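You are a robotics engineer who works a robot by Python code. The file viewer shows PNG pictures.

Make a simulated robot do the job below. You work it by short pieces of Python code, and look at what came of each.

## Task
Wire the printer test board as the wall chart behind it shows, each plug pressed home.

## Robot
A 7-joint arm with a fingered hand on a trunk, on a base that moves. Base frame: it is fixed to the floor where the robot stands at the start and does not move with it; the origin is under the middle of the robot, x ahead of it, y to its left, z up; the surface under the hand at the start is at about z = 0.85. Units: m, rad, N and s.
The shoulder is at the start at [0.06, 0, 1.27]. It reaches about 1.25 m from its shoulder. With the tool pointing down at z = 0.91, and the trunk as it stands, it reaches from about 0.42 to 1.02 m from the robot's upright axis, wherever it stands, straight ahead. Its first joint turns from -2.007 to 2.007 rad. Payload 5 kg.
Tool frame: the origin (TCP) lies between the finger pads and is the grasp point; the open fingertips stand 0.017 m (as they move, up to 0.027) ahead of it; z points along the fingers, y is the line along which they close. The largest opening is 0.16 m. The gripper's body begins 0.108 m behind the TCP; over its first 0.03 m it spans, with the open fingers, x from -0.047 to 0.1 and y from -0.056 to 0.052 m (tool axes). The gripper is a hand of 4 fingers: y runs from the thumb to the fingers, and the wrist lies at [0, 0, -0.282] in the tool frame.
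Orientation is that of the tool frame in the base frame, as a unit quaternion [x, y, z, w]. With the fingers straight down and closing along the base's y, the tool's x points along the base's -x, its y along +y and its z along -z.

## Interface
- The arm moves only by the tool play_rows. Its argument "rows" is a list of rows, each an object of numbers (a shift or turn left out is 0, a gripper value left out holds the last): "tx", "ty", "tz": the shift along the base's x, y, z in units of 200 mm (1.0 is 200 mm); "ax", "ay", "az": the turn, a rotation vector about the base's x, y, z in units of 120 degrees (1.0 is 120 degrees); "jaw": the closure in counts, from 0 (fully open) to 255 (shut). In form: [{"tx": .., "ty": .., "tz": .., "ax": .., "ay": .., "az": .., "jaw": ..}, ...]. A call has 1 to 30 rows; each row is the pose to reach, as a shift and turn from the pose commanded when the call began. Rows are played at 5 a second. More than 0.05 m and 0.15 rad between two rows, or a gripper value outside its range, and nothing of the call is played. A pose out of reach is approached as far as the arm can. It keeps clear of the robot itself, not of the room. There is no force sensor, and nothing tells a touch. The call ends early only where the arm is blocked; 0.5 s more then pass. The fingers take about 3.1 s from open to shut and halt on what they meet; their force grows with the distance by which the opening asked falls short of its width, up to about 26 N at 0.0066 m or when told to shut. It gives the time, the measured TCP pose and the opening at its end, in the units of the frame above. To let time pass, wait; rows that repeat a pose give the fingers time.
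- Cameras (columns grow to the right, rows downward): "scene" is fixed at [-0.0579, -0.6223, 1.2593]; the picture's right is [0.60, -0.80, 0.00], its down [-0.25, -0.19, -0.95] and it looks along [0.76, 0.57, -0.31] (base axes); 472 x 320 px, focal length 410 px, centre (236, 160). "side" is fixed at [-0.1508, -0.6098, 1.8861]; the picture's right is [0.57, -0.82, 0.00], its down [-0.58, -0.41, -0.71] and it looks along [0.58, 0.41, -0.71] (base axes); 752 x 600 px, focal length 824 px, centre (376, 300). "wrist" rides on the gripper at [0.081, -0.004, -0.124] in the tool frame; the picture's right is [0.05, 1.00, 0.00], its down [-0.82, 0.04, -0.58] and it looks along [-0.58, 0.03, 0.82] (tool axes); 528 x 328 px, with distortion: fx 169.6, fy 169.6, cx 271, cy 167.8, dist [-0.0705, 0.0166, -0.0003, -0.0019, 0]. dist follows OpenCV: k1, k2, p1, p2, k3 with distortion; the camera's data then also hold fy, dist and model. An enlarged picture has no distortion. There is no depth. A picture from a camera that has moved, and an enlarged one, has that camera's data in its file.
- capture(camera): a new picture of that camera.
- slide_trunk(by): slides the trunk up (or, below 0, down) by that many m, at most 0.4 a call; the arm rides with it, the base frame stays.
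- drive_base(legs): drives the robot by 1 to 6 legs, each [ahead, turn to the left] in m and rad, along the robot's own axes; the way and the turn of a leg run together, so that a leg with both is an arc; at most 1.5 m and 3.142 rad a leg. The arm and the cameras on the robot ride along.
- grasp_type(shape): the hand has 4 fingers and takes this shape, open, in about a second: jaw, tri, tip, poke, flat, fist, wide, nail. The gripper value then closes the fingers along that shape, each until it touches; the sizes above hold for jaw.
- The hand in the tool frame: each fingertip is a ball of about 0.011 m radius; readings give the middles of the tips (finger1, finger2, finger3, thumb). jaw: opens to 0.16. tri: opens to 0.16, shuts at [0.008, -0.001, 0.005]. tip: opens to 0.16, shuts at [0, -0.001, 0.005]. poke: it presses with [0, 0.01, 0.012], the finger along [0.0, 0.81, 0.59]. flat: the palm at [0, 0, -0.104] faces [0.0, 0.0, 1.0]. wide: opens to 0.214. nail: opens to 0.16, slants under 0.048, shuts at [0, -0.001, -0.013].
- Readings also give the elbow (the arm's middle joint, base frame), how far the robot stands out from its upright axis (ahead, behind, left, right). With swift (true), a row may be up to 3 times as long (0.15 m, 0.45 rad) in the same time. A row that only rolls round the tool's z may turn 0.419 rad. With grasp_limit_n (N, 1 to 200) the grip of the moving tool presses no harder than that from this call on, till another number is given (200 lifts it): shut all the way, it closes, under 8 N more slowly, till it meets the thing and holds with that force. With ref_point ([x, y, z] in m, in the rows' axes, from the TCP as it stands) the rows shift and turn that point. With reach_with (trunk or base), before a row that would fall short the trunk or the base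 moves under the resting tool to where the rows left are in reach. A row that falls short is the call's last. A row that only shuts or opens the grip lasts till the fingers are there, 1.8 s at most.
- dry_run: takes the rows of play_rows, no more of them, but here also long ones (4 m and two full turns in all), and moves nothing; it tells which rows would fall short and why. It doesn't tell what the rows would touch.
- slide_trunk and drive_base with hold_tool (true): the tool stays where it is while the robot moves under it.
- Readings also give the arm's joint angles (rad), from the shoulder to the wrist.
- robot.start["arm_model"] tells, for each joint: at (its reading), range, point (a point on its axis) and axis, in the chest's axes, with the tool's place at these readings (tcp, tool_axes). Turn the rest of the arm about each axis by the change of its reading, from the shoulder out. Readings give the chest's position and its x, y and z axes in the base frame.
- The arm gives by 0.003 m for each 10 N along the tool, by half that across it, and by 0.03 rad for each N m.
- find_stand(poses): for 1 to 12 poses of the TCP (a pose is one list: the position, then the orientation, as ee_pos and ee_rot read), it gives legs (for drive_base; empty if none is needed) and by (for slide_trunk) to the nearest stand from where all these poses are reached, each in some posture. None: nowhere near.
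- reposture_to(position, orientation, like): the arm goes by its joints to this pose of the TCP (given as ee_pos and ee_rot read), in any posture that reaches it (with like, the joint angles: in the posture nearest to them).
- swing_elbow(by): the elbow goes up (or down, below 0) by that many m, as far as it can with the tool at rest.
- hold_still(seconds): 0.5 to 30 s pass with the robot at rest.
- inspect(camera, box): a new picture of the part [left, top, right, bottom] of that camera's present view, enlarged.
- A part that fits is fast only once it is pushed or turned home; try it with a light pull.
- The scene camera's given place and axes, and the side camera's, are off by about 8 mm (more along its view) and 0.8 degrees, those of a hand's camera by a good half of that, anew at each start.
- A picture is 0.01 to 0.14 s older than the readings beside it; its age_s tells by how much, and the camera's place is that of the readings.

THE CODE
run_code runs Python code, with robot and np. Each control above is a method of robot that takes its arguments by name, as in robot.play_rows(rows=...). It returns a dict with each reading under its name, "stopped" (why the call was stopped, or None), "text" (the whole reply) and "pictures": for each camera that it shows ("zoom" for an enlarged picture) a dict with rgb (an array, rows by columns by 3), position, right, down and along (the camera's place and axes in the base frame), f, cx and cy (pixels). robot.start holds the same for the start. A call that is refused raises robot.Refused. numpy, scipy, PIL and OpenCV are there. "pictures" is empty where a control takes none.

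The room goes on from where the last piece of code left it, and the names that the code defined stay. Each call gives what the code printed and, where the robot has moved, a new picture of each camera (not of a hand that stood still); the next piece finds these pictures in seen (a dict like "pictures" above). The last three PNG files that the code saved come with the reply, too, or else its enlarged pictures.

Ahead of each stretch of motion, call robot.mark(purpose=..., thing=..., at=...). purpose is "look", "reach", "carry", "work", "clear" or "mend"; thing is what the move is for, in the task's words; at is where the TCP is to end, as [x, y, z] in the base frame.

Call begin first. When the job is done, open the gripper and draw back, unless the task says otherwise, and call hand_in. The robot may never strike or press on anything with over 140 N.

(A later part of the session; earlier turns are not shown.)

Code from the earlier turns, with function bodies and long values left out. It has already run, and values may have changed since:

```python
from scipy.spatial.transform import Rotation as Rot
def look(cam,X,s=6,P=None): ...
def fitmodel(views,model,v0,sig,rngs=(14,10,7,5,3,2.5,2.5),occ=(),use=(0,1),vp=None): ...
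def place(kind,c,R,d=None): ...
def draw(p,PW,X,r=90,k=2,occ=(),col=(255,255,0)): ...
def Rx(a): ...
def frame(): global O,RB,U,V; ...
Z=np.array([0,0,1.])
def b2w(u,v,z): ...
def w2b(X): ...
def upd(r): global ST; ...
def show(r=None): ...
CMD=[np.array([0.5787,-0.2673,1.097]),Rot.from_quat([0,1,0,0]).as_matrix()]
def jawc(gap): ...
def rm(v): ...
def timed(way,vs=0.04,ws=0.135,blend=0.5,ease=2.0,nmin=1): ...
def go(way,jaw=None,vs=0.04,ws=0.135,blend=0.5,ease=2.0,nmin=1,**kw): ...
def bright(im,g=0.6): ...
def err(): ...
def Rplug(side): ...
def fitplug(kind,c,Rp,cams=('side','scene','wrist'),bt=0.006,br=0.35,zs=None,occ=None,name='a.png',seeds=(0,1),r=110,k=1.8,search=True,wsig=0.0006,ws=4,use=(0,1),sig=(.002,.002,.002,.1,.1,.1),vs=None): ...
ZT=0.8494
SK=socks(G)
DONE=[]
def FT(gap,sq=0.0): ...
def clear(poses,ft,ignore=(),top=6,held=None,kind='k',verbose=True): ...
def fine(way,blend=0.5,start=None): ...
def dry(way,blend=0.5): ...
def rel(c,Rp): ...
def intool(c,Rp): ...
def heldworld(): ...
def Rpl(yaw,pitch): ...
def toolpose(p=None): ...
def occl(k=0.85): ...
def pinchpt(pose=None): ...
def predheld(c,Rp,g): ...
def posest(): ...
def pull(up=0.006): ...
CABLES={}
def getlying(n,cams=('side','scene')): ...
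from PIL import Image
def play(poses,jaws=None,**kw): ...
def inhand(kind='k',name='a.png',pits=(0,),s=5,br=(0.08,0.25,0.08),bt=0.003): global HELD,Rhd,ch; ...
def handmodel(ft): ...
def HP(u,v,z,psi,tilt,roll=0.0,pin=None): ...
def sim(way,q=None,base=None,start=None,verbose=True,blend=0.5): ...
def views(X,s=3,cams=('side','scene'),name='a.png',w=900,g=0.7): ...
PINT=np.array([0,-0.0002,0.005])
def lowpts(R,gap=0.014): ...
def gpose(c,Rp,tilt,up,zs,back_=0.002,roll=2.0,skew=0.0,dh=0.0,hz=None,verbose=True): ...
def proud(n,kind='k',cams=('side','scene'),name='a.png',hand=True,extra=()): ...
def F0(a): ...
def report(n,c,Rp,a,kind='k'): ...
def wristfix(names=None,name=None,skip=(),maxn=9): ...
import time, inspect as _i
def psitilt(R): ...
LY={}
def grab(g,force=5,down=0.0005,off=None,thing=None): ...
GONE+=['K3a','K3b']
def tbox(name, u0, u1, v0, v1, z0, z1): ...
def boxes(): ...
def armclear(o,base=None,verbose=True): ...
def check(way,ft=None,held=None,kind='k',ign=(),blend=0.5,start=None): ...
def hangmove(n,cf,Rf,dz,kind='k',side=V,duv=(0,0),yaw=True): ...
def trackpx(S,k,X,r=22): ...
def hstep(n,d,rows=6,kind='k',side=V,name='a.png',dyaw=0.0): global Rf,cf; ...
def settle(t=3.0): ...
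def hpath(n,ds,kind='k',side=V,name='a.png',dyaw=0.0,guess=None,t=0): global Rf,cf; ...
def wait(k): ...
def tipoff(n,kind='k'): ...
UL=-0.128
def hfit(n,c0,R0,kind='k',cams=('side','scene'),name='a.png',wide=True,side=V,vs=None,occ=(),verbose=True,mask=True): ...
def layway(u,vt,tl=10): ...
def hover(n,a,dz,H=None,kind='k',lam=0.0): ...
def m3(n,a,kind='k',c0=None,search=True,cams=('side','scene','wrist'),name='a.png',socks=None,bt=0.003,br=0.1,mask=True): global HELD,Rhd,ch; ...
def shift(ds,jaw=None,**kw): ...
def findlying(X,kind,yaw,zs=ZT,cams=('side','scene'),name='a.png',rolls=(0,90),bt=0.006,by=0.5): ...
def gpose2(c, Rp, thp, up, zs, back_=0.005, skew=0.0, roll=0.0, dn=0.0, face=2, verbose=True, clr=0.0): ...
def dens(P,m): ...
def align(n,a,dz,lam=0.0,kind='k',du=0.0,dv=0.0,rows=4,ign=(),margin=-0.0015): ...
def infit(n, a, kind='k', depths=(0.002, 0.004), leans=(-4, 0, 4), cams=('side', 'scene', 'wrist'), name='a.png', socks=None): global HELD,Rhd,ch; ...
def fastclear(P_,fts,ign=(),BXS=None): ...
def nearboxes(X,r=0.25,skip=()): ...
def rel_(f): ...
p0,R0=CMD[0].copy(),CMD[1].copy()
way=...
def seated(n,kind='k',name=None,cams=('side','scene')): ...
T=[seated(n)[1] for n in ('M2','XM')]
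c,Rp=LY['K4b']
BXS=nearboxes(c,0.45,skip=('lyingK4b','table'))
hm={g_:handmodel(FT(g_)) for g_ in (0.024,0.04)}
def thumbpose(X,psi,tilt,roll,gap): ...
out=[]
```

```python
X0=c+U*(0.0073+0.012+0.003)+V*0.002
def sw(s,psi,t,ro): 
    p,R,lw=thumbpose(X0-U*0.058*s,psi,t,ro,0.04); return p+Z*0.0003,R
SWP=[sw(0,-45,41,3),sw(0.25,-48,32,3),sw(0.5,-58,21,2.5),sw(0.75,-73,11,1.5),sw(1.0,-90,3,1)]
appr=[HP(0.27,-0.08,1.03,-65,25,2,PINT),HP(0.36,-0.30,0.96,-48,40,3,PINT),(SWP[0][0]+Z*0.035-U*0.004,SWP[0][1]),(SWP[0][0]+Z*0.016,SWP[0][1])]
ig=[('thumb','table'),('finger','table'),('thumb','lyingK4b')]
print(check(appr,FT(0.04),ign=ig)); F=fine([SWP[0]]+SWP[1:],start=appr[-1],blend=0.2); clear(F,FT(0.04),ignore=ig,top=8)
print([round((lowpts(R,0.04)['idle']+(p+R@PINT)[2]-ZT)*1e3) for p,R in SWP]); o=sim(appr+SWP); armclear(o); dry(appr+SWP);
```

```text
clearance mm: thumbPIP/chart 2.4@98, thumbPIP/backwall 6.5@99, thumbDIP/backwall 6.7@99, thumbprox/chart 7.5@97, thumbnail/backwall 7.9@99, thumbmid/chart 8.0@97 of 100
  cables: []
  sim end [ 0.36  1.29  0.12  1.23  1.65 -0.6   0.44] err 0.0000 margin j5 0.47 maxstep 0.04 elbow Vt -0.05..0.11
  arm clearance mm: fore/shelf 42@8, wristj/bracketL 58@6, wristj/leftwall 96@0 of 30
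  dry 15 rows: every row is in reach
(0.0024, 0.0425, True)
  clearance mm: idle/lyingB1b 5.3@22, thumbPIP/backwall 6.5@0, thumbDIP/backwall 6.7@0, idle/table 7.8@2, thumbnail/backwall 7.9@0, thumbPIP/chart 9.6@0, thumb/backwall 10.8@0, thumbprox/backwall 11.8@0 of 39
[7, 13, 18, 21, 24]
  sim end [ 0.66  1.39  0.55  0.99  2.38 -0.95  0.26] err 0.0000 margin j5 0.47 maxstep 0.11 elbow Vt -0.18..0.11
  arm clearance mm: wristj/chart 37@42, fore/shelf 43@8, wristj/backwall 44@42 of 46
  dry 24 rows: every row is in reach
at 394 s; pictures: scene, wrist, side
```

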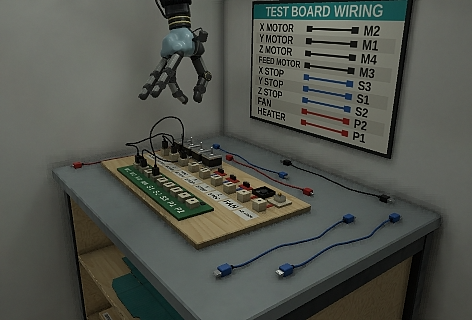

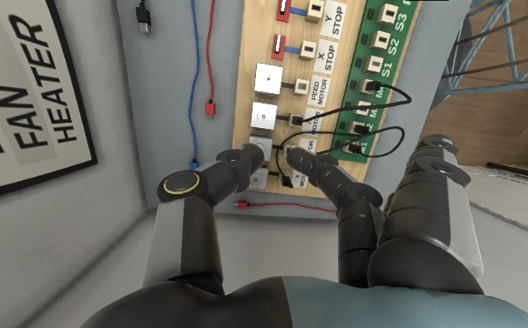

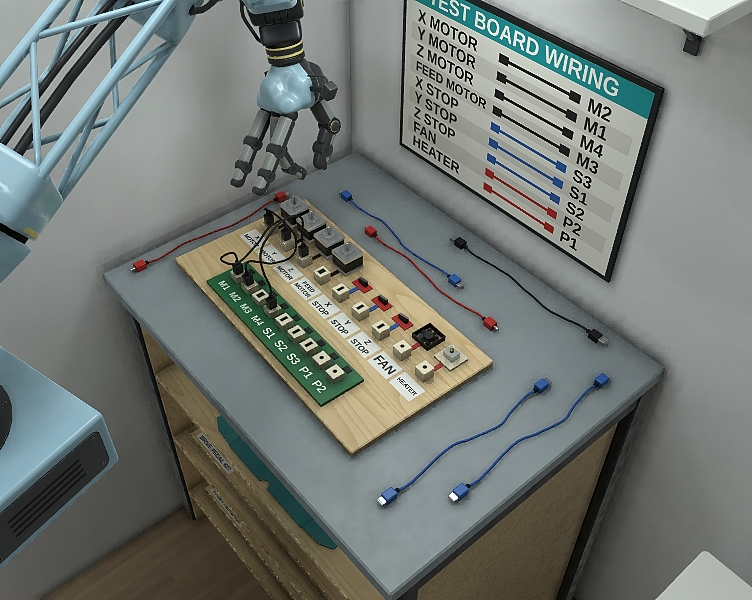

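```python
SWP=[sw(0,-37,41,3),sw(0.25,-43,32,3),sw(0.5,-55,21,2.5),sw(0.75,-71,11,1.5),sw(1.0,-90,3,1)]
appr=[HP(0.27,-0.08,1.03,-62,25,2,PINT),HP(0.355,-0.31,0.955,-40,40,3,PINT),(SWP[0][0]+Z*0.036-U*0.012,SWP[0][1]),(SWP[0][0]+Z*0.016-U*0.002,SWP[0][1])]
m,ma,ok=check(appr,FT(0.04),ign=ig); F=fine(SWP,start=appr[-1],blend=0.2); m2=clear(F,FT(0.04),ignore=ig,top=6); assert m>0.005 and ma>0.02 and ok and m2>0.003
robot.mark(purpose='reach',thing='fourth black lead',at=SWP[0][0].tolist())
go(appr,jawc(0.04),vs=0.038,ws=0.13,ease=3); show(); err(); print(posest()@RB*1e3)
views(c+Z*0.02,4,('side','scene','wrist'),w=640)
```

```text
clearance mm: thumbnail/backwall 9.4@99, thumbDIP/backwall 10.9@99, thumbPIP/chart 12.5@99, thumb/backwall 12.8@99, thumbPIP/backwall 14.9@99, thumbmid/backwall 16.6@99 of 100
  cables: []
  sim end [ 0.37  1.27  0.09  1.29  1.49 -0.49  0.49] err 0.0000 margin j5 0.47 maxstep 0.06 elbow Vt -0.05..0.11
  arm clearance mm: fore/shelf 44@7, wristj/bracketL 61@5, wristj/leftwall 96@0 of 30
  dry 15 rows: every row is in reach
  clearance mm: idle/lyingB1b 6.1@25, idle/table 7.7@2, thumbnail/backwall 7.9@1, fingerDIP/lyingB2b 8.2@3, thumbDIP/backwall 9.4@1, finger/lyingB2b 10.6@9 of 42
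t 398.1 stop None pos [0.8351, -0.3984, 0.8863] rot [0.837, -0.418, 0.302, 0.181] gap 0.0386
 tips [[0.0298, 0.1221, -0.0126], [-0.0001, 0.0308, 0.006], [-0.0294, 0.1251, -0.0144], [0.0002, -0.0324, 0.0039]]
 q [0.368, 1.267, 0.087, 1.29, 1.492, -0.483, 0.489] elbow [0.4522, -0.176, 1.4589]
 cam-derived - cmd (mm, board axes) [-1.2  -0.16 -1.51] deg [ 0.07 -0.06  0.23]  ee-cmd [ 0.89  0.9  -0.25] [-0.02 -0.19  0.15]
[ 0.0531  1.128  -0.3845]
at 398 s; pictures: scene, wrist, side, a.png
```

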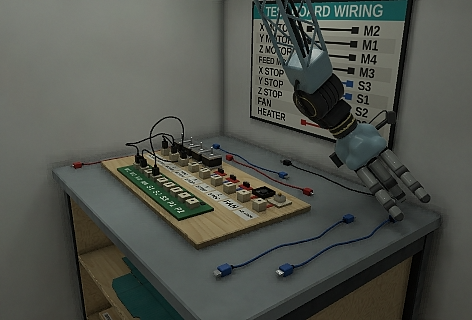

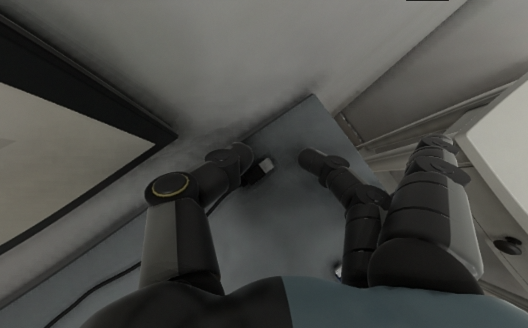

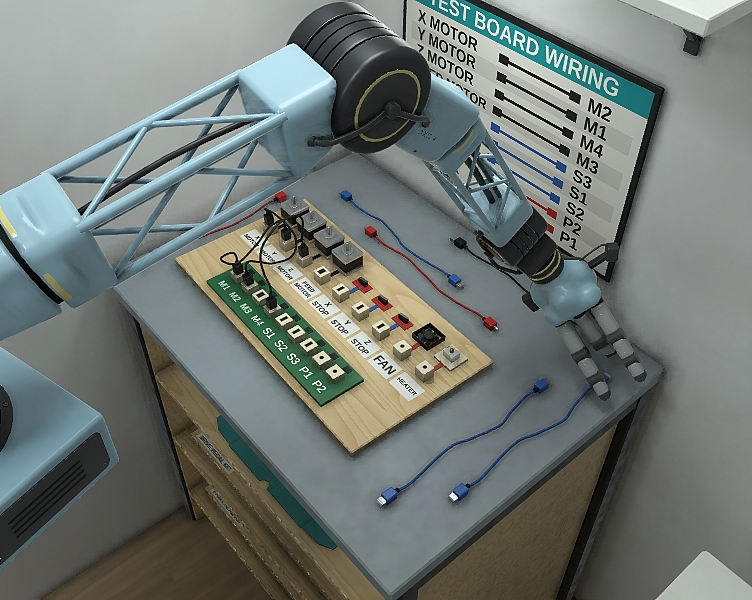

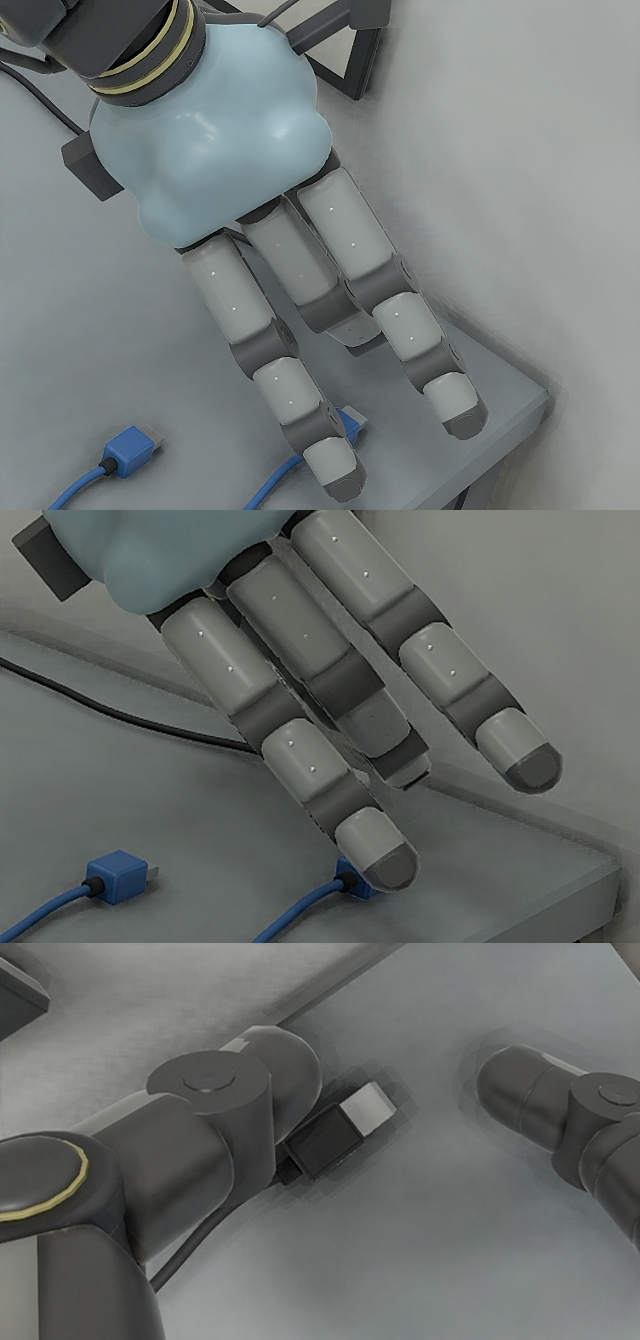

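```python
robot.mark(purpose='work',thing='draw fourth black lead away from the wall',at=SWP[-1][0].tolist())
way=[(SWP[0][0]+Z*0.001,SWP[0][1])]+SWP[1:]+[(SWP[-1][0]+U*0.006+Z*0.001,SWP[-1][1])]
go(way,vs=0.008,ws=0.075,blend=0.3,ease=2); show(); err()
cc=X0-U*(0.058+0.0195); cc[2]=ZT+0.0067
c,Rp=findlying(cc,'k',-92,cams=('side','scene','wrist'),rolls=(0,),bt=0.01)
```

```text
t 402.7 stop None pos [0.7842, -0.3574, 0.873] rot [-0.593, 0.805, -0.009, -0.024] gap 0.0394
 tips [[0.0298, 0.1221, -0.0126], [-0.0001, 0.0308, 0.006], [-0.0294, 0.1251, -0.0144], [0.0001, -0.0327, 0.0042]]
 q [0.646, 1.405, 0.548, 0.951, 2.396, -0.963, 0.241] elbow [0.4055, -0.2819, 1.3991]
 cam-derived - cmd (mm, board axes) [-0.61  1.31  0.11] deg [ 0.16 -0.21  0.1 ]  ee-cmd [0.87 0.72 2.05] [ 0.17 -0.2   0.04]
  roll0 0 score 0.558 [-106.6    0.2   -0. ]
uvz [ 0.3516 -0.3251  0.8561] yaw(board),pitch,roll [-107.5    0.5    0.7] low 0.8493 wcam [-0.1 -0.7  0.1] sd [0.25 0.12 0.19] [0.8 0.5 0.3] [(77, 0.82), (71, 0.82), (131, 0.75)] 1s
at 403 s; pictures: scene, wrist, side, a.png
```

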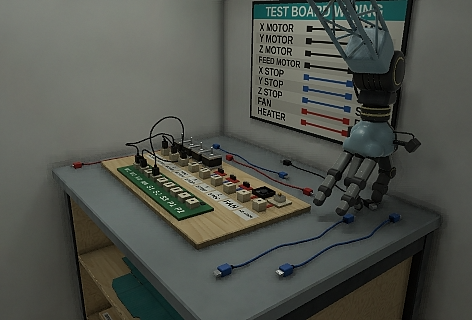

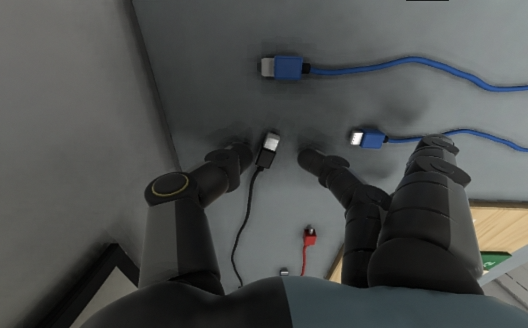

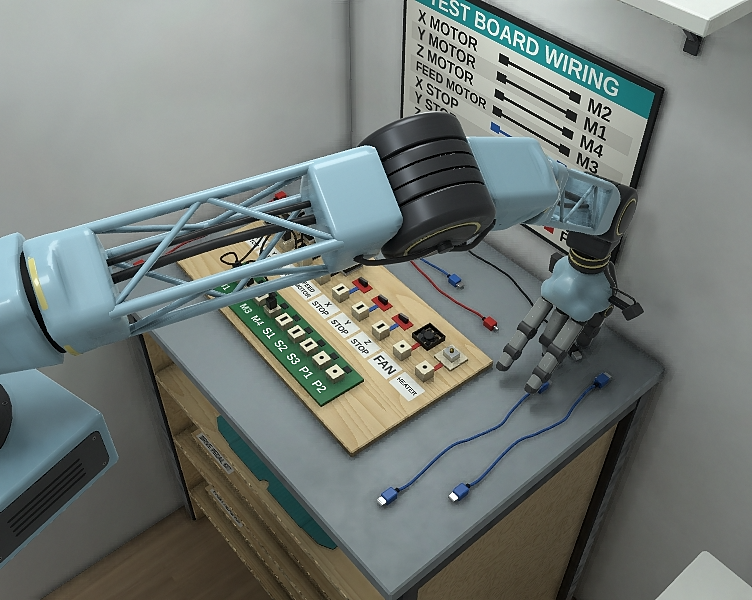

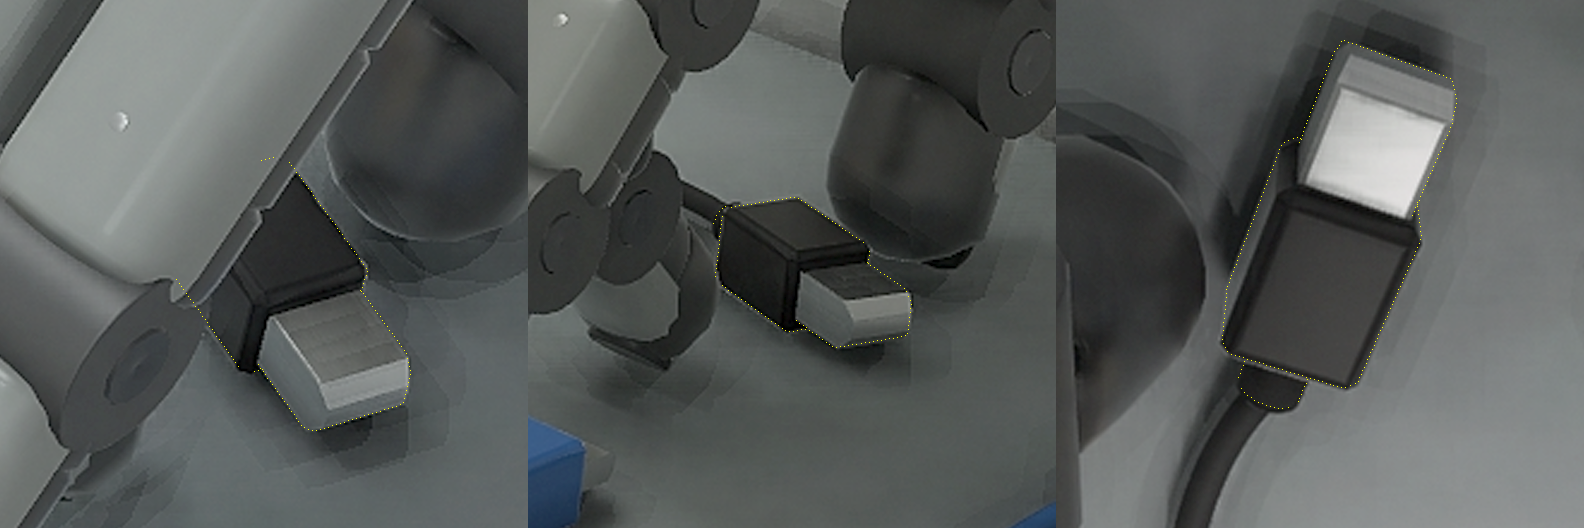

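```python
c[2]=ZT+0.0067; Rp=Rpl(-107.5,0); g=gpose(c,Rp,0,True,ZT,0.001,0.7,0); GONE+=['K4a','K4b']
clear([g],FT(0.026),ignore=ig,top=5); clear([g],FT(0.010,0.6),ignore=ig,top=5)
w1=[(g[0]+Z*0.02,g[1]),HP(0.345,-0.312,0.925,-102,3,-3,PINT)]
w2=[HP(0.335,-0.26,1.015,-95,8,-18,PINT),HP(0.305,-0.17,1.11,-90,13,-37,PINT),HP(0.265,-0.12,1.235,-90,14,-42,PINT),HP(0.13,-0.115,1.265,-90,14,-26,PINT),HP(-0.105,-0.09,1.25,-90,14,0,PINT),HP(UL,0.06,1.215,-90,14,1,PINT),HP(UL,0.14,1.20,-90,14,1,PINT),HP(UL,0.143,1.190,-90,14,1,PINT)]
o=sim([g]+w1+w2); armclear(o); clear(fine(w1+w2,start=(g[0]+Z*0.005,g[1])),FT(0.010,0.7)); print([round(armclear([x],verbose=False)*1e3) for x in o[:40]])
```

```text
pinch 14.4 mm over surface, 7.7 over plug axis; lowest {'finger': np.float64(-0.0), 'thumb': np.float64(1.0), 'idle': np.float64(23.6)} thetap -0
  clearance mm: idle/board 13.9@0, wrist/chart 20.6@0, thumbPIP/backwall 22.1@0, idle/table 23.6@0, idle/lyingB1b 24.3@0 of 1
  clearance mm: idle/lyingB1b 12.8@0, idle/table 12.9@0, wrist/chart 20.6@0, idle/board 21.3@0, idleDIP/lyingB1b 22.7@0 of 1
  sim end [-0.19  0.47  0.42  1.99  2.74 -0.97  1.15] err 0.0000 margin j5 0.08 maxstep 0.13 elbow Vt -0.17..0.13
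  arm clearance mm: wristj/chart 29@3, wristj/backwall 35@4, fore/shelf 37@13 of 56
  clearance mm: fingernail/table 11.0@0, thumbnail/table 11.9@0, thumb/table 14.0@0, finger/table 14.3@0, idle/lyingB1b 17.3@0, wrist/chart 20.6@0 of 171
[32, 31, 30, 29, 29, 35, 45, 55, 52, 50, 44, 42, 37, 37, 41, 45, 49, 54, 60, 61, 61, 60, 54, 48, 45, 47, 52, 60, 70, 80, 90, 100, 110, 120, 130, 139, 149, 158, 167, 177]
at 403 s; pictures: none, as the robot has not moved
```

```python
robot.mark(purpose='reach',thing='fourth black lead',at=g[0].tolist())
off=posest()*0.6; gc=(g[0]-off-Z*0.0005,g[1]); mid=(0.45*CMD[0]+0.55*gc[0]+Z*0.0015,Rot.from_matrix([CMD[1],gc[1]]).mean().as_matrix())
play(timed([tuple(CMD),mid,gc],0.006,0.08,ease=1.2),jawc(0.026)); print(((CMD[0]+posest()-g[0])@RB*1e3).round(1))
play([gc],255,grasp_limit_n=5); show(); assert ST['finger_gap']>0.006
HELD=predheld(c,Rp,toolpose()); inhand(br=(0.08,0.12,0.08),name=None); H0=HELD
robot.mark(purpose='carry',thing='fourth black lead',at=layway(UL,0.202,12)[-1][0].tolist())
go(w1,vs=0.02,ease=2); inhand(br=(0.08,0.2,0.08)); print((HELD[0]-H0[0])*1e3); dry(w2);
```

```text
[0.7 0.9 0.4]
t 405.9 stop None pos [0.7934, -0.3562, 0.8701] rot [-0.462, 0.887, 0.002, -0.004] gap 0.0117
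 tips [[0.0305, 0.1141, -0.0061], [-0.0005, 0.017, 0.0059], [-0.0295, 0.1102, -0.0036], [-0.0004, -0.0183, 0.0033]]
 q [0.642, 1.424, 0.541, 0.904, 2.468, -0.965, 0.485] elbow [0.4073, -0.2773, 1.3899]
uvz [ 0.3517 -0.3251  0.8557] yaw(board),pitch,roll [-107.2    1.1    0. ] low 0.8489 wcam [ 0. -0.  0.] sd [0.22 0.42 0.74] [0.8 1.7 0.3] [(155, 0.74)] 1s
  finger, thumb in plug frame [ -2.9 -17.6   6.7] [-2.7 17.7  9. ]
  score 0.58 thetap 1.3
uvz [ 0.346  -0.3155  0.9184] yaw(board),pitch,roll [-102.2   -2.1    4.2] low 0.9109 wcam [ 0.  0. -0.] sd [0.18 0.32 0.67] [0.7 1.8 0.3] [(154, 0.62)] 1s
  finger, thumb in plug frame [ -2.7 -17.6   6.7] [-2.7 17.7  8.8]
  score 0.55 thetap 0.9
[-0.0202  0.0128 -0.146 ]
  dry 25 rows: every row is in reach
at 408 s; pictures: scene, wrist, side, a.png
```

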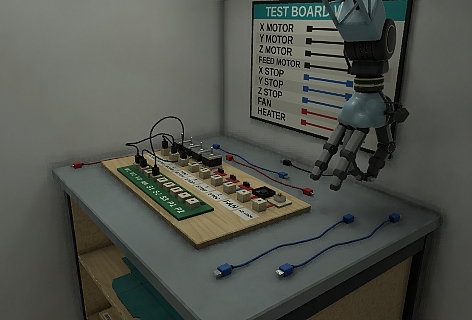

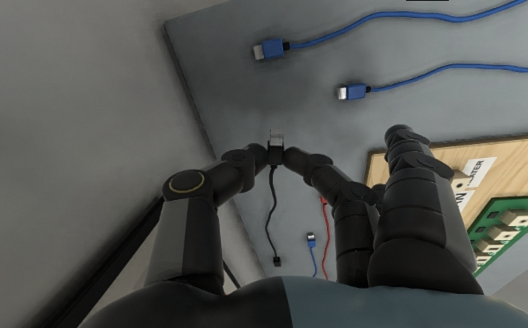

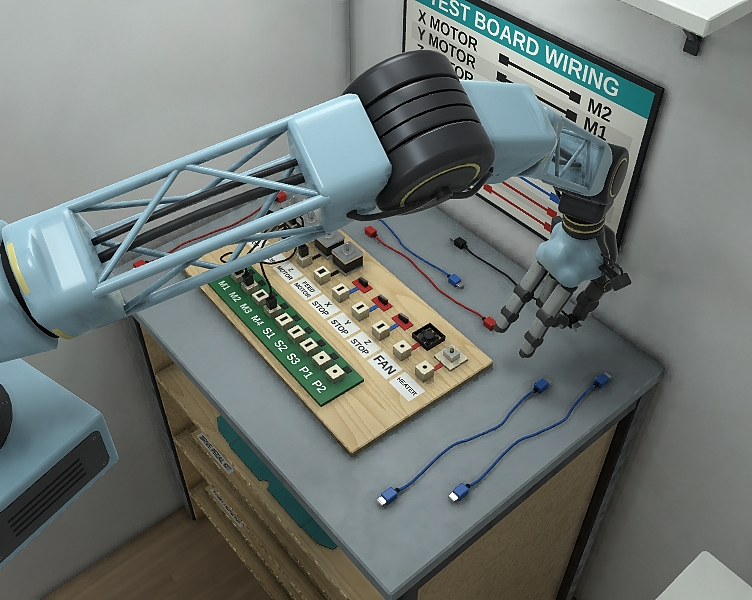

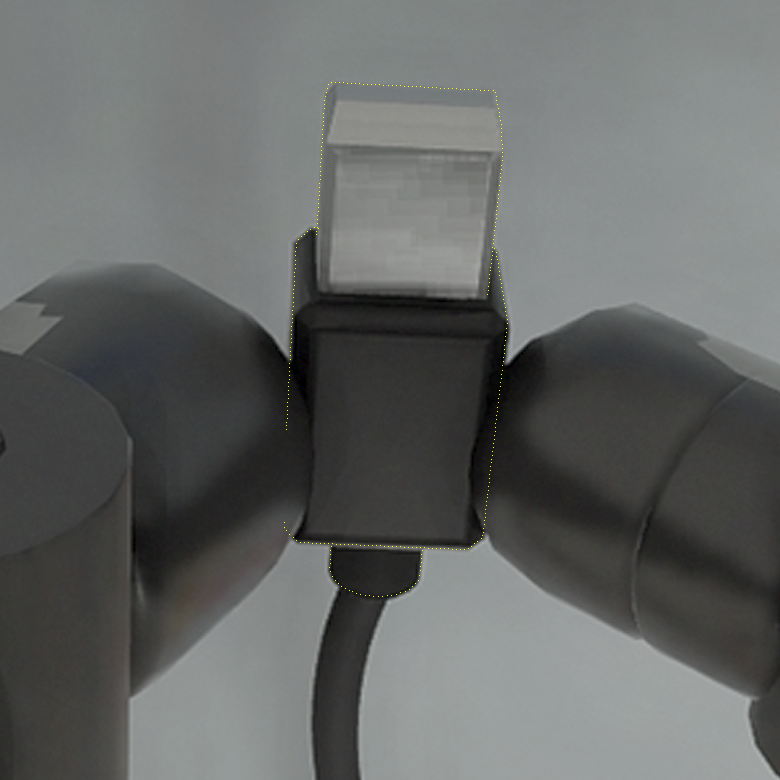

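```python
r=go(w2,vs=0.027,ws=0.1,ease=4); show(); time.sleep(3.6)
if not r['stopped']:
    X=pinchpt()+V*0.061+U*0.002-Z*0.300
    cf,Rf=fitplug('k',X,Rplug(V),cams=('side','scene'),bt=0.018,br=0.3,occ=[],r=130,k=2.0,seeds=(0,)); print(Rf[:,2]@RB)
```

```text
t 416.8 stop None pos [0.4752, 0.2316, 1.1948] rot [-0.587, 0.8, -0.068, -0.104] gap 0.0113
 tips [[0.0302, 0.1027, 0.0014], [-0.0005, 0.017, 0.0059], [-0.0301, 0.1114, -0.0042], [-0.0004, -0.0183, 0.0033]]
 q [-0.168, 0.471, 0.45, 1.983, 2.726, -0.981, 1.173] elbow [0.2468, 0.0622, 1.7762]
scores [np.float64(0.698)]
uvz [-0.1261  0.2048  0.8909] yaw(board),pitch,roll [ -50.2   86.8 -144.9] low 0.8684 wcam [0. 0. 0.] sd [0.21 0.31 0.28] [0.9 0.7 0.4] [(99, 0.99), (67, 0.93)] 7s
[-0.0811  0.9957 -0.0454]
at 421 s; pictures: scene, wrist, side, a.png
```

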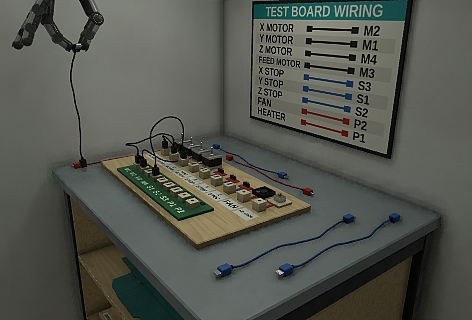

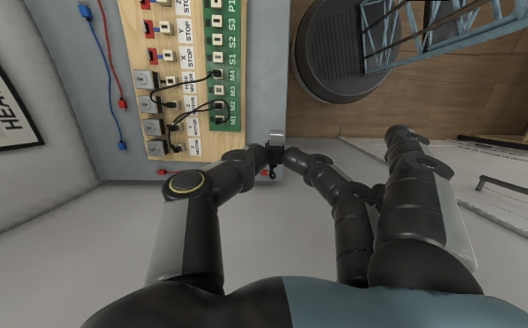

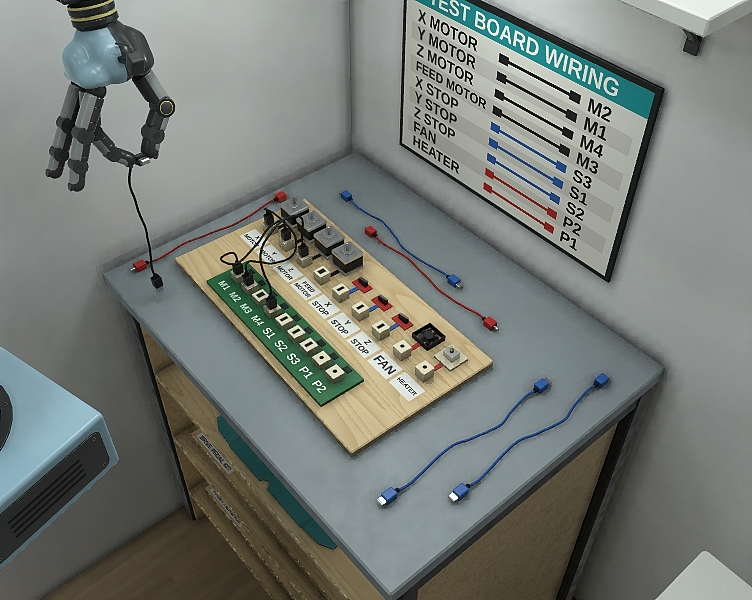

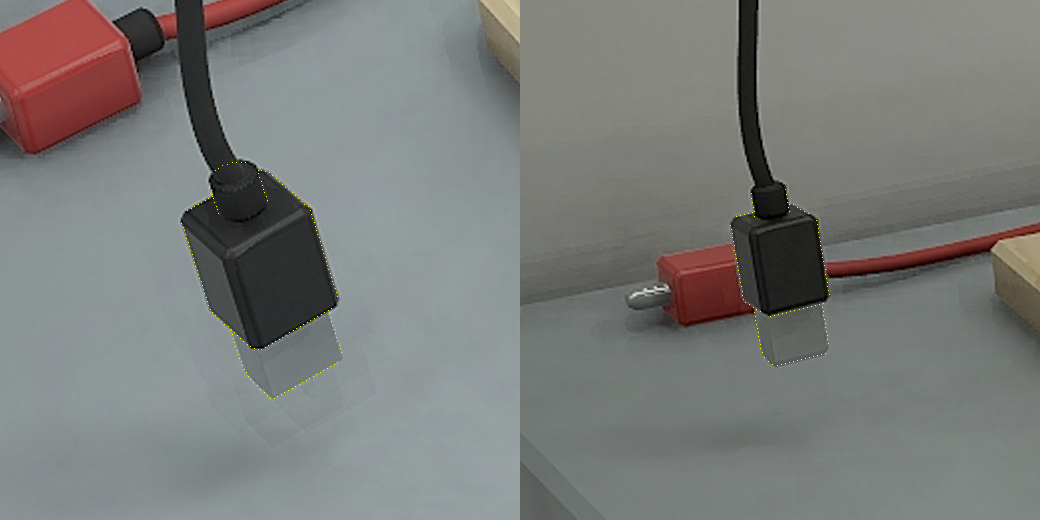

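```python
wl=layway(UL,0.202,12); sim(wl)
go(wl,vs=0.024,ws=0.1,ease=2.5); show()
X=b2w(-0.135,0.172,ZT+0.0067); c,Rp=findlying(X,'k',95,rolls=(0,),bt=0.014)
```

```text
sim end [-0.3   0.97 -0.27  2.32  2.14  0.04  1.43] err 0.0000 margin j5 0.14 maxstep 0.07 elbow Vt 0.10..0.22
t 425.7 stop None pos [0.3919, -0.0408, 0.8712] rot [-0.589, 0.801, -0.057, -0.089] gap 0.0111
 tips [[0.0302, 0.1027, 0.0014], [-0.0005, 0.017, 0.0059], [-0.0301, 0.1114, -0.0042], [-0.0004, -0.0183, 0.0033]]
 q [-0.298, 0.969, -0.269, 2.316, 2.114, 0.038, 1.463] elbow [0.4116, 0.1182, 1.5983]
  roll0 0 score 0.604 [87.2  1.7  0.4]
uvz [-0.125   0.1688  0.8566] yaw(board),pitch,roll [87.5  1.9  0.1] low 0.8496 wcam [0. 0. 0.] sd [0.26 0.35 0.37] [1.  1.5 0.4] [(105, 0.73), (45, 0.73)] 1s
at 426 s; pictures: scene, wrist, side, a.png
```

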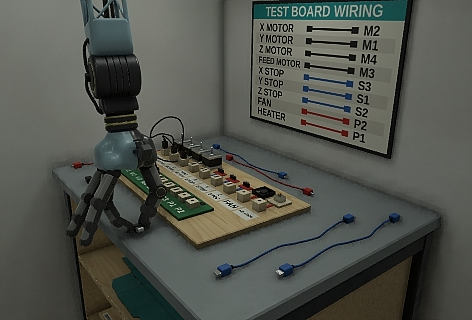

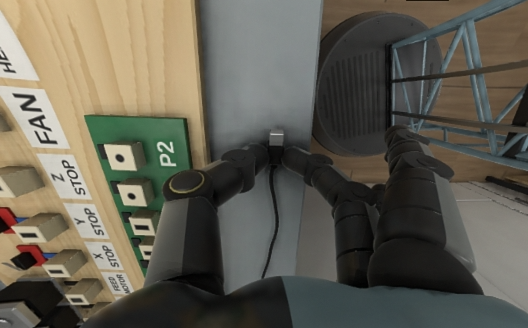

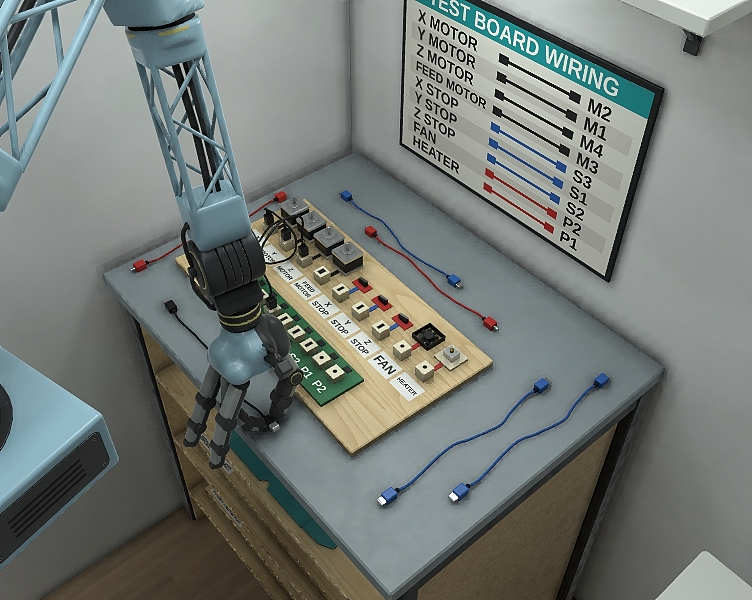

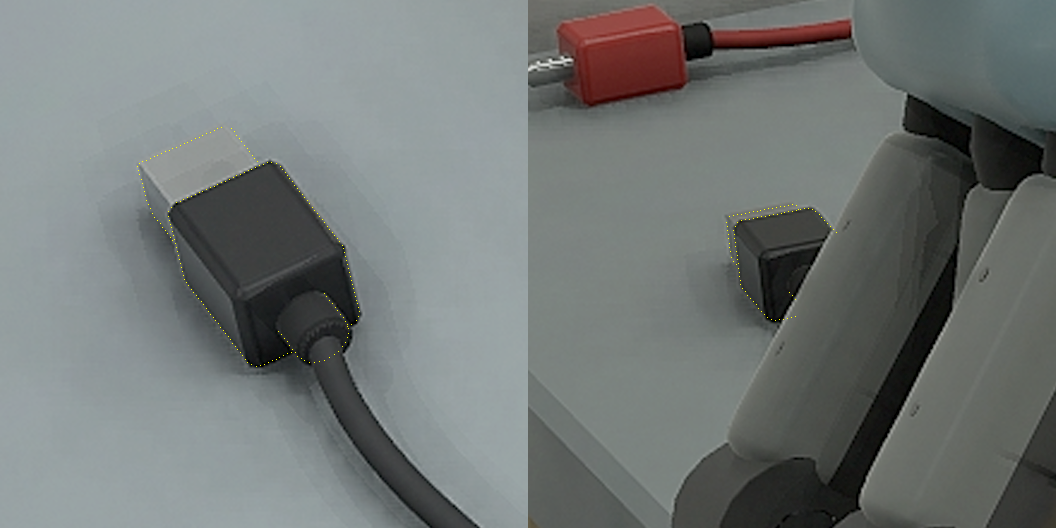

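```python
c[2]=ZT+0.0067; Rp=Rpl(87.5,0); g=gpose(c,Rp,56,False,ZT,0.0055,-0.7,0); print(np.round(psitilt(g[1]),1))
p0,R0=CMD[0].copy(),CMD[1].copy()
way=[(p0+Z*0.03,R0),HP(-0.125,0.0,0.935,-91,-22,0,PINT),HP(-0.125,0.14,0.91,-92,-52,0,PINT),(g[0]+Z*0.02,g[1]),(g[0]+Z*0.008,g[1])]
m,ma,ok=check(way,FT(0.026),start=(p0+Z*0.003,R0)); clear([g],FT(0.026),top=8); clear([g],FT(0.009,1),top=8); assert m>0.004 and ma>0.02 and ok
robot.mark(purpose='reach',thing='left plug of fourth black lead',at=g[0].tolist())
play([(p0,R0)]*2+timed([(p0,R0)]+way,0.035,0.125,ease=2.5),jawc(0.026),grasp_limit_n=20); show(); err()
c2,R2=fitplug('k',c,Rp,zs=ZT,occ=occl(),bt=(0.004,0.004,0.001),br=(0.05,0.05,0.12),seeds=(0,)); rel(c2,R2)
```

```text
pinch 13.5 mm over surface, 6.8 over plug axis; lowest {'finger': np.float64(0.1), 'thumb': np.float64(0.2), 'idle': np.float64(-13.3)} thetap 56
[-92.5 -56.   -0.7]
  clearance mm: fingernail/table 8.0@58, thumbnail/table 8.5@58, camera/table 8.5@58, thumb/table 10.2@58, finger/table 10.3@58, fingerDIP/table 14.9@58 of 59
  cables: []
  sim end [0.1  1.22 0.15 2.19 2.1  0.95 1.19] err 0.0000 margin j4 0.18 maxstep 0.06 elbow Vt 0.07..0.20
  arm clearance mm: wristj/table 122@19, elbow/shelf 123@19, wristj/board 123@19 of 20
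  dry 11 rows: every row is in reach
  clearance mm: fingernail/table 0.0@0, thumbnail/table 0.5@0, camera/table 0.5@0, thumb/table 2.2@0, finger/table 2.3@0, fingerDIP/table 6.9@0, thumbDIP/table 9.3@0, fingermid/table 11.3@0 of 1
  clearance mm: thumbnail/table 0.1@0, fingernail/table 0.1@0, camera/table 0.5@0, thumb/table 2.0@0, finger/table 2.4@0, fingerDIP/table 5.9@0, thumbDIP/table 8.5@0, fingermid/table 10.3@0 of 1
t 430.6 stop None pos [0.4824, 0.2467, 0.8739] rot [-0.51, 0.721, 0.264, 0.388] gap 0.0245
 tips [[0.0299, 0.1253, -0.0145], [0.0002, 0.0232, 0.0056], [-0.0296, 0.1221, -0.013], [0.0004, -0.0266, 0.0041]]
 q [0.126, 1.216, 0.178, 2.194, 2.108, 0.93, 1.173] elbow [0.4751, -0.0522, 1.4816]
 cam-derived - cmd (mm, board axes) [-0.53  2.04  2.35] deg [-0.   -0.21 -0.2 ]  ee-cmd [1.47 0.8  0.22] [-0.04 -0.16 -0.11]
scores [np.float64(0.356)]
uvz [-0.1256  0.1688  0.8565] yaw(board),pitch,roll [88.7  4.9 -0.1] low 0.8491 wcam [-0.1 -0.7 -0.4] sd [0.55 0.83 0.38] [0.8 0.5 1.3] [(17, 0.65), (74, 0.92)] 8s
  finger, thumb in plug frame [-3.9 23.4 15.6] [ -6.6 -26.3  16.8]
at 431 s; pictures: scene, wrist, side, a.png
```

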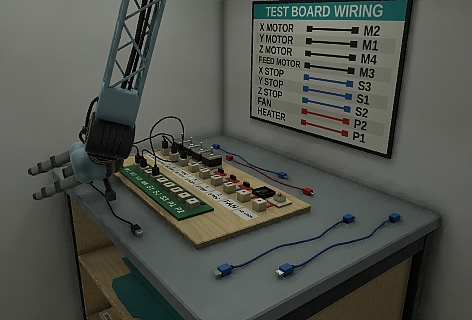

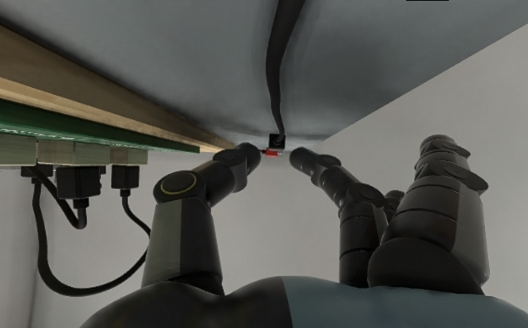

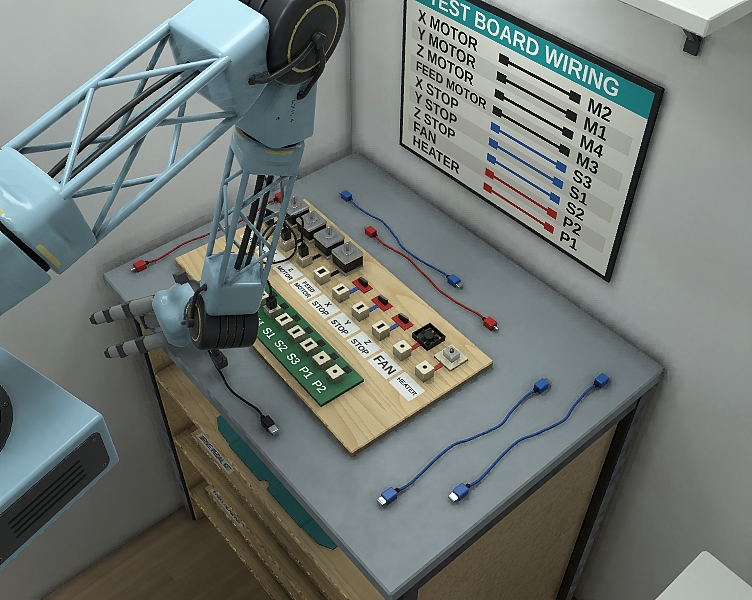

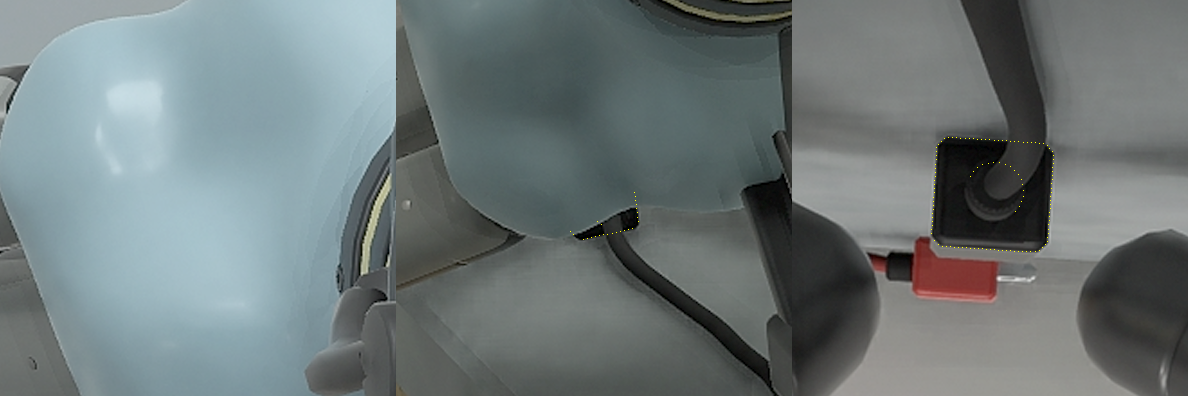

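```python
grab(g,force=7,down=0.0015,off=posest()*0.7); HELD=predheld(c,Rp,toolpose()); H0=HELD
W=look('wrist',c,6); assert ST['finger_gap']>0.006
p0,R0=CMD[0].copy(),CMD[1].copy()
robot.mark(purpose='carry',thing='black plug to M3',at=hover('M3',V,0.005)[0].tolist())
go([HP(-0.124,0.160,0.895,-92,-46,0,PINT)],vs=0.014,ws=0.07,ease=1.5); show()
ch,Rhd=heldworld(); ch,Rhd=fitplug('k',ch,Rhd,occ=occl(),search=False,use=(0,1,2),ws=6); rel(ch,Rhd); print((intool(ch,Rhd)[0]-H0[0])*1e3)
```

```text
off [0.6 0.8 0.8]
  at grasp rel. plan [ 0.7 -0.9  1.1]
t 432.0 stop None pos [0.482, 0.2437, 0.8665] rot [-0.51, 0.72, 0.262, 0.391] gap 0.0113
 tips [[0.0299, 0.1253, -0.0145], [0.0007, 0.0166, 0.0067], [-0.0297, 0.1207, -0.0119], [0.0006, -0.021, 0.0052]]
 q [0.127, 1.236, 0.175, 2.183, 2.112, 0.939, 1.157] elbow [0.4743, -0.0571, 1.474]
t 433.5 stop None pos [0.4824, 0.2422, 0.8999] rot [-0.532, 0.752, 0.222, 0.318] gap 0.0098
 tips [[0.0304, 0.1089, -0.0022], [-0.0009, 0.0149, 0.0068], [-0.0297, 0.1109, -0.0042], [0.0005, -0.0195, 0.0038]]
 q [0.045, 1.068, 0.169, 2.248, 2.187, 0.747, 1.253] elbow [0.4514, -0.0134, 1.5545]
uvz [-0.1247  0.1668  0.8876] yaw(board),pitch,roll [87.3 11.1 -0.4] low 0.8792 wcam [ 0.1  0.1 -0.1] sd [0.71 1.47 0.54] [0.7 0.5 0.8] [(32, 0.22), (133, 0.4)] 2s
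  finger, thumb in plug frame [-5.6 14.6  7. ] [ -8.7 -19.8   7.3]
[-1.2154 -0.5979  0.6493]
at 434 s; pictures: scene, wrist, side, a.png
```

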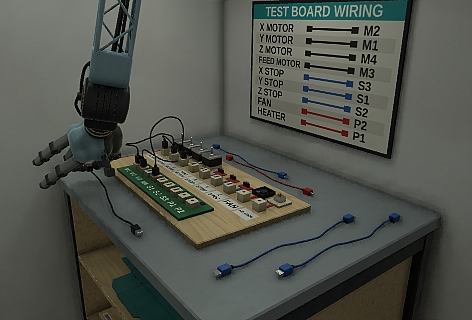

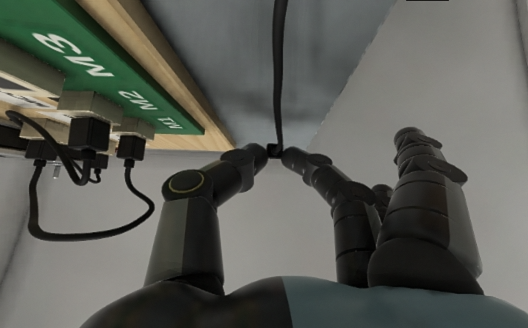

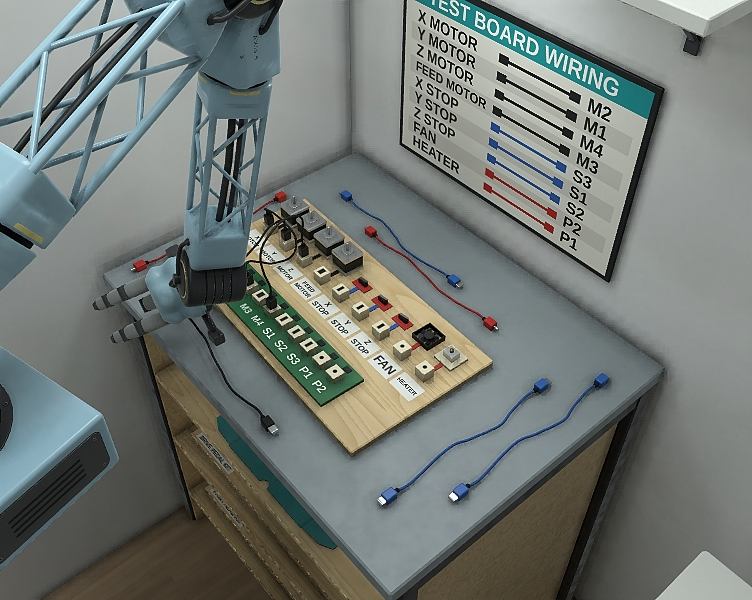

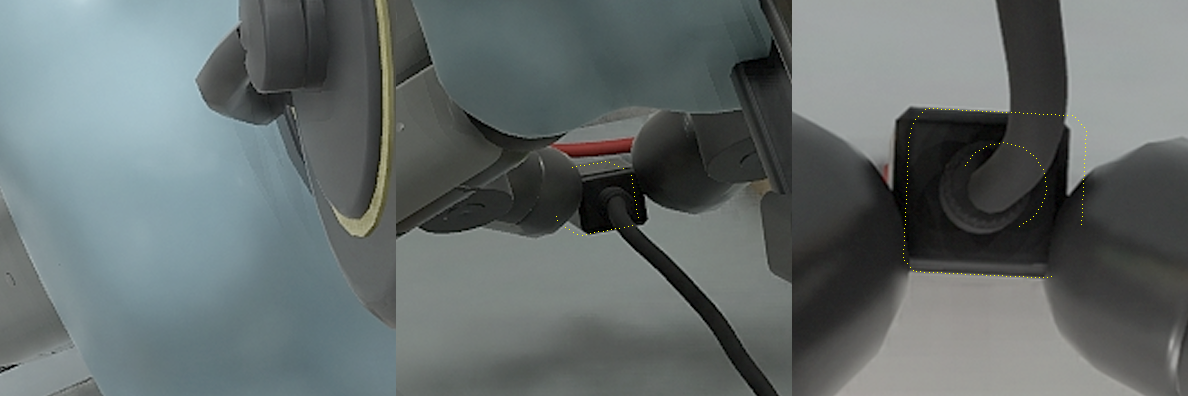

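```python
HELD=(H0[0]+np.array([-0.0005,-0.0015,0]),Rx(np.radians(2))@H0[1])
Ph=hover('M3',V,0.007); print(w2b(Ph[0]+Ph[1]@PINT),np.round(psitilt(Ph[1]),1))
way=[HP(-0.115,0.12,0.95,-91,-15,0,PINT),HP(-0.075,0.085,0.975,-90,25,1,PINT),(Ph[0]+Z*0.042-U*0.012,Ph[1]),(Ph[0]+Z*0.012,Ph[1]),Ph]
m,ma,ok=check(way,FT(0.010,0.8),held=HELD); assert m>0.004 and ma>0.015 and ok
go(way,vs=0.026,ws=0.11,ease=3); show()
m3('M3',V,bt=0.004,br=0.12)
```

```text
[-0.0004  0.0793  0.9213] [-89.7  33.9   1.4]
  clearance mm: HELD/sockM3 7.0@57, thumb/plugM2 15.8@57, thumb/stubM2 15.8@57, thumbDIP/stubM2 16.3@57, finger/plugM2 18.0@57, finger/stubM2 18.8@57 of 58
  cables: []
  sim end [-0.19  1.1   0.32  1.63  2.31 -1.09  1.33] err 0.0000 margin j4 0.29 maxstep 0.12 elbow Vt 0.11..0.21
  arm clearance mm: wristj/leftwall 50@21, elbow/shelf 166@0, wristj/board 202@0 of 23
  dry 12 rows: every row is in reach
t 437.8 stop None pos [0.5782, 0.1353, 0.9258] rot [-0.573, 0.766, -0.166, -0.24] gap 0.0095
 tips [[0.0298, 0.105, -0.0008], [0.0008, 0.0161, 0.007], [-0.0299, 0.105, -0.001], [0.0002, -0.0187, 0.0052]]
 q [-0.18, 1.098, 0.335, 1.632, 2.299, -1.096, 1.339] elbow [0.4481, 0.0964, 1.538]
  wrist fix [0. 0. 0.] [0. 0. 0.] {'S1': 0.43, 'XS': 0.3}
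scores [np.float64(0.532)]
uvz [-0.0001  0.0723  0.9124] yaw(board),pitch,roll [  2.8  89.  -88.7] low 0.8901 wcam [0. 0. 0.] sd [0.05 0.04 0.11] [0.6 0.3 0.3] [(103, 0.58), (74, 0.68), (134, 0.58)] 10s
  tip - slot (u,v,z) mm [0.3  0.48 4.61] side tilt -1.0 twist -1.4 lean 0.0 hand tilt 33.9
  finger, thumb in plug frame [-8.4 16.8  5.9] [ -8.2 -18.1   6.9]
at 439 s; pictures: scene, wrist, side, a.png
```

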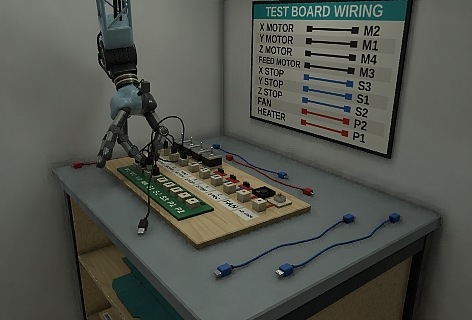

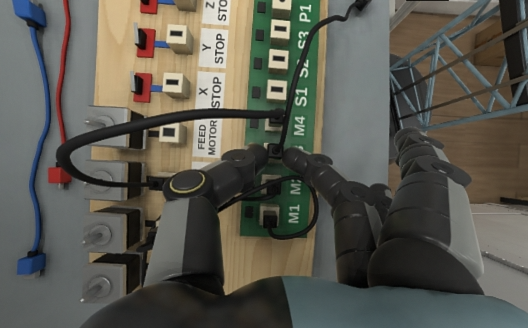

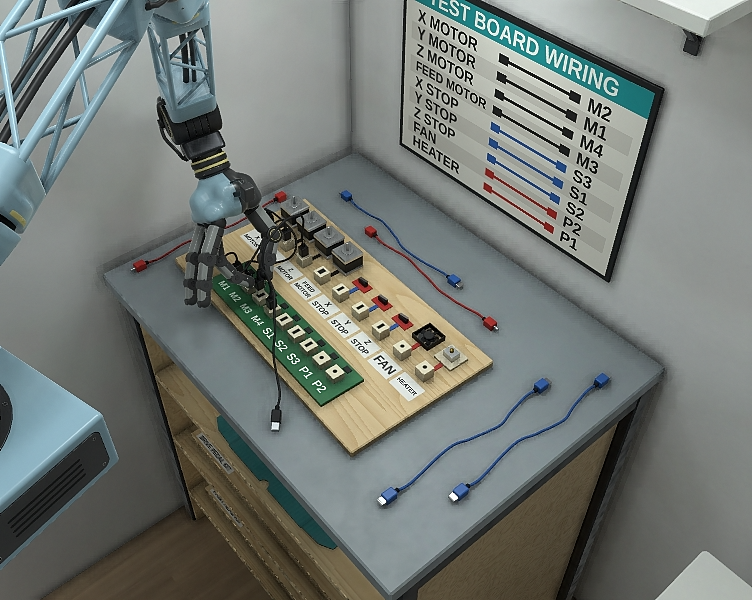

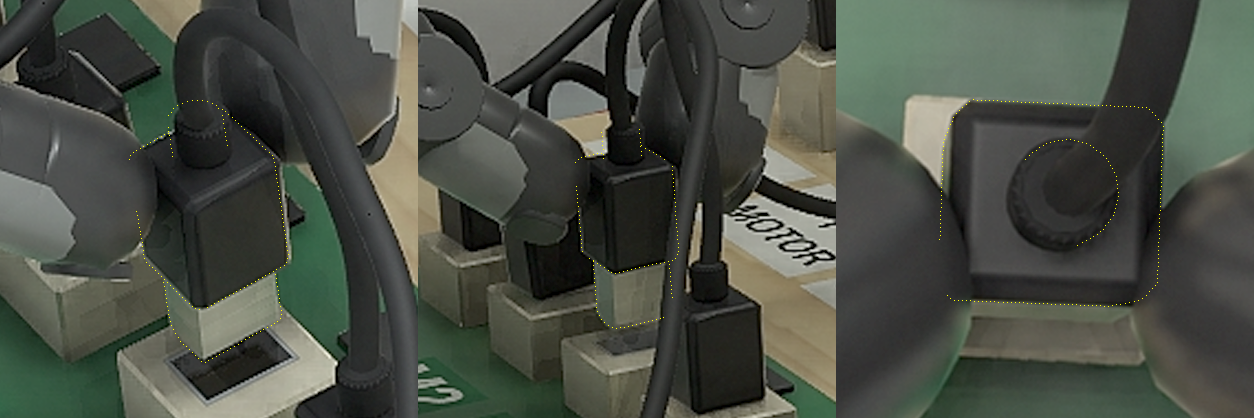

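```python
wristfix(['S1','S2','S3','XS','YS','FM'],'b.png')
ch,Rhd=fitplug('k',ch,Rhd,occ=occl()+[(SK[m]+Z*h,0.009) for m in DONE for h in (0.006,0.014)],wsig=3e-4,r=95,k=2.2,sig=(.001,.001,.001,.05,.05,.05),ws=6,use=(0,1,2),search=False); report('M3',ch,Rhd,V); rel(ch,Rhd)
```

```text
wrist fix [0. 0. 0.] [0. 0. 0.] {'XS': 0.31, 'YS': 0.33}
uvz [-0.0001  0.0724  0.9124] yaw(board),pitch,roll [  2.9  89.1 -88.4] low 0.8901 wcam [0. 0. 0.] sd [0.05 0.04 0.11] [0.6 0.3 0.3] [(103, 0.55), (74, 0.66), (134, 0.57)] 3s
  tip - slot (u,v,z) mm [0.28 0.52 4.58] side tilt -0.9 twist -1.3 lean 0.0 hand tilt 33.9
  finger, thumb in plug frame [-8.4 16.8  5.8] [ -8.3 -18.    6.9]
at 439 s; pictures: b.png, a.png
```

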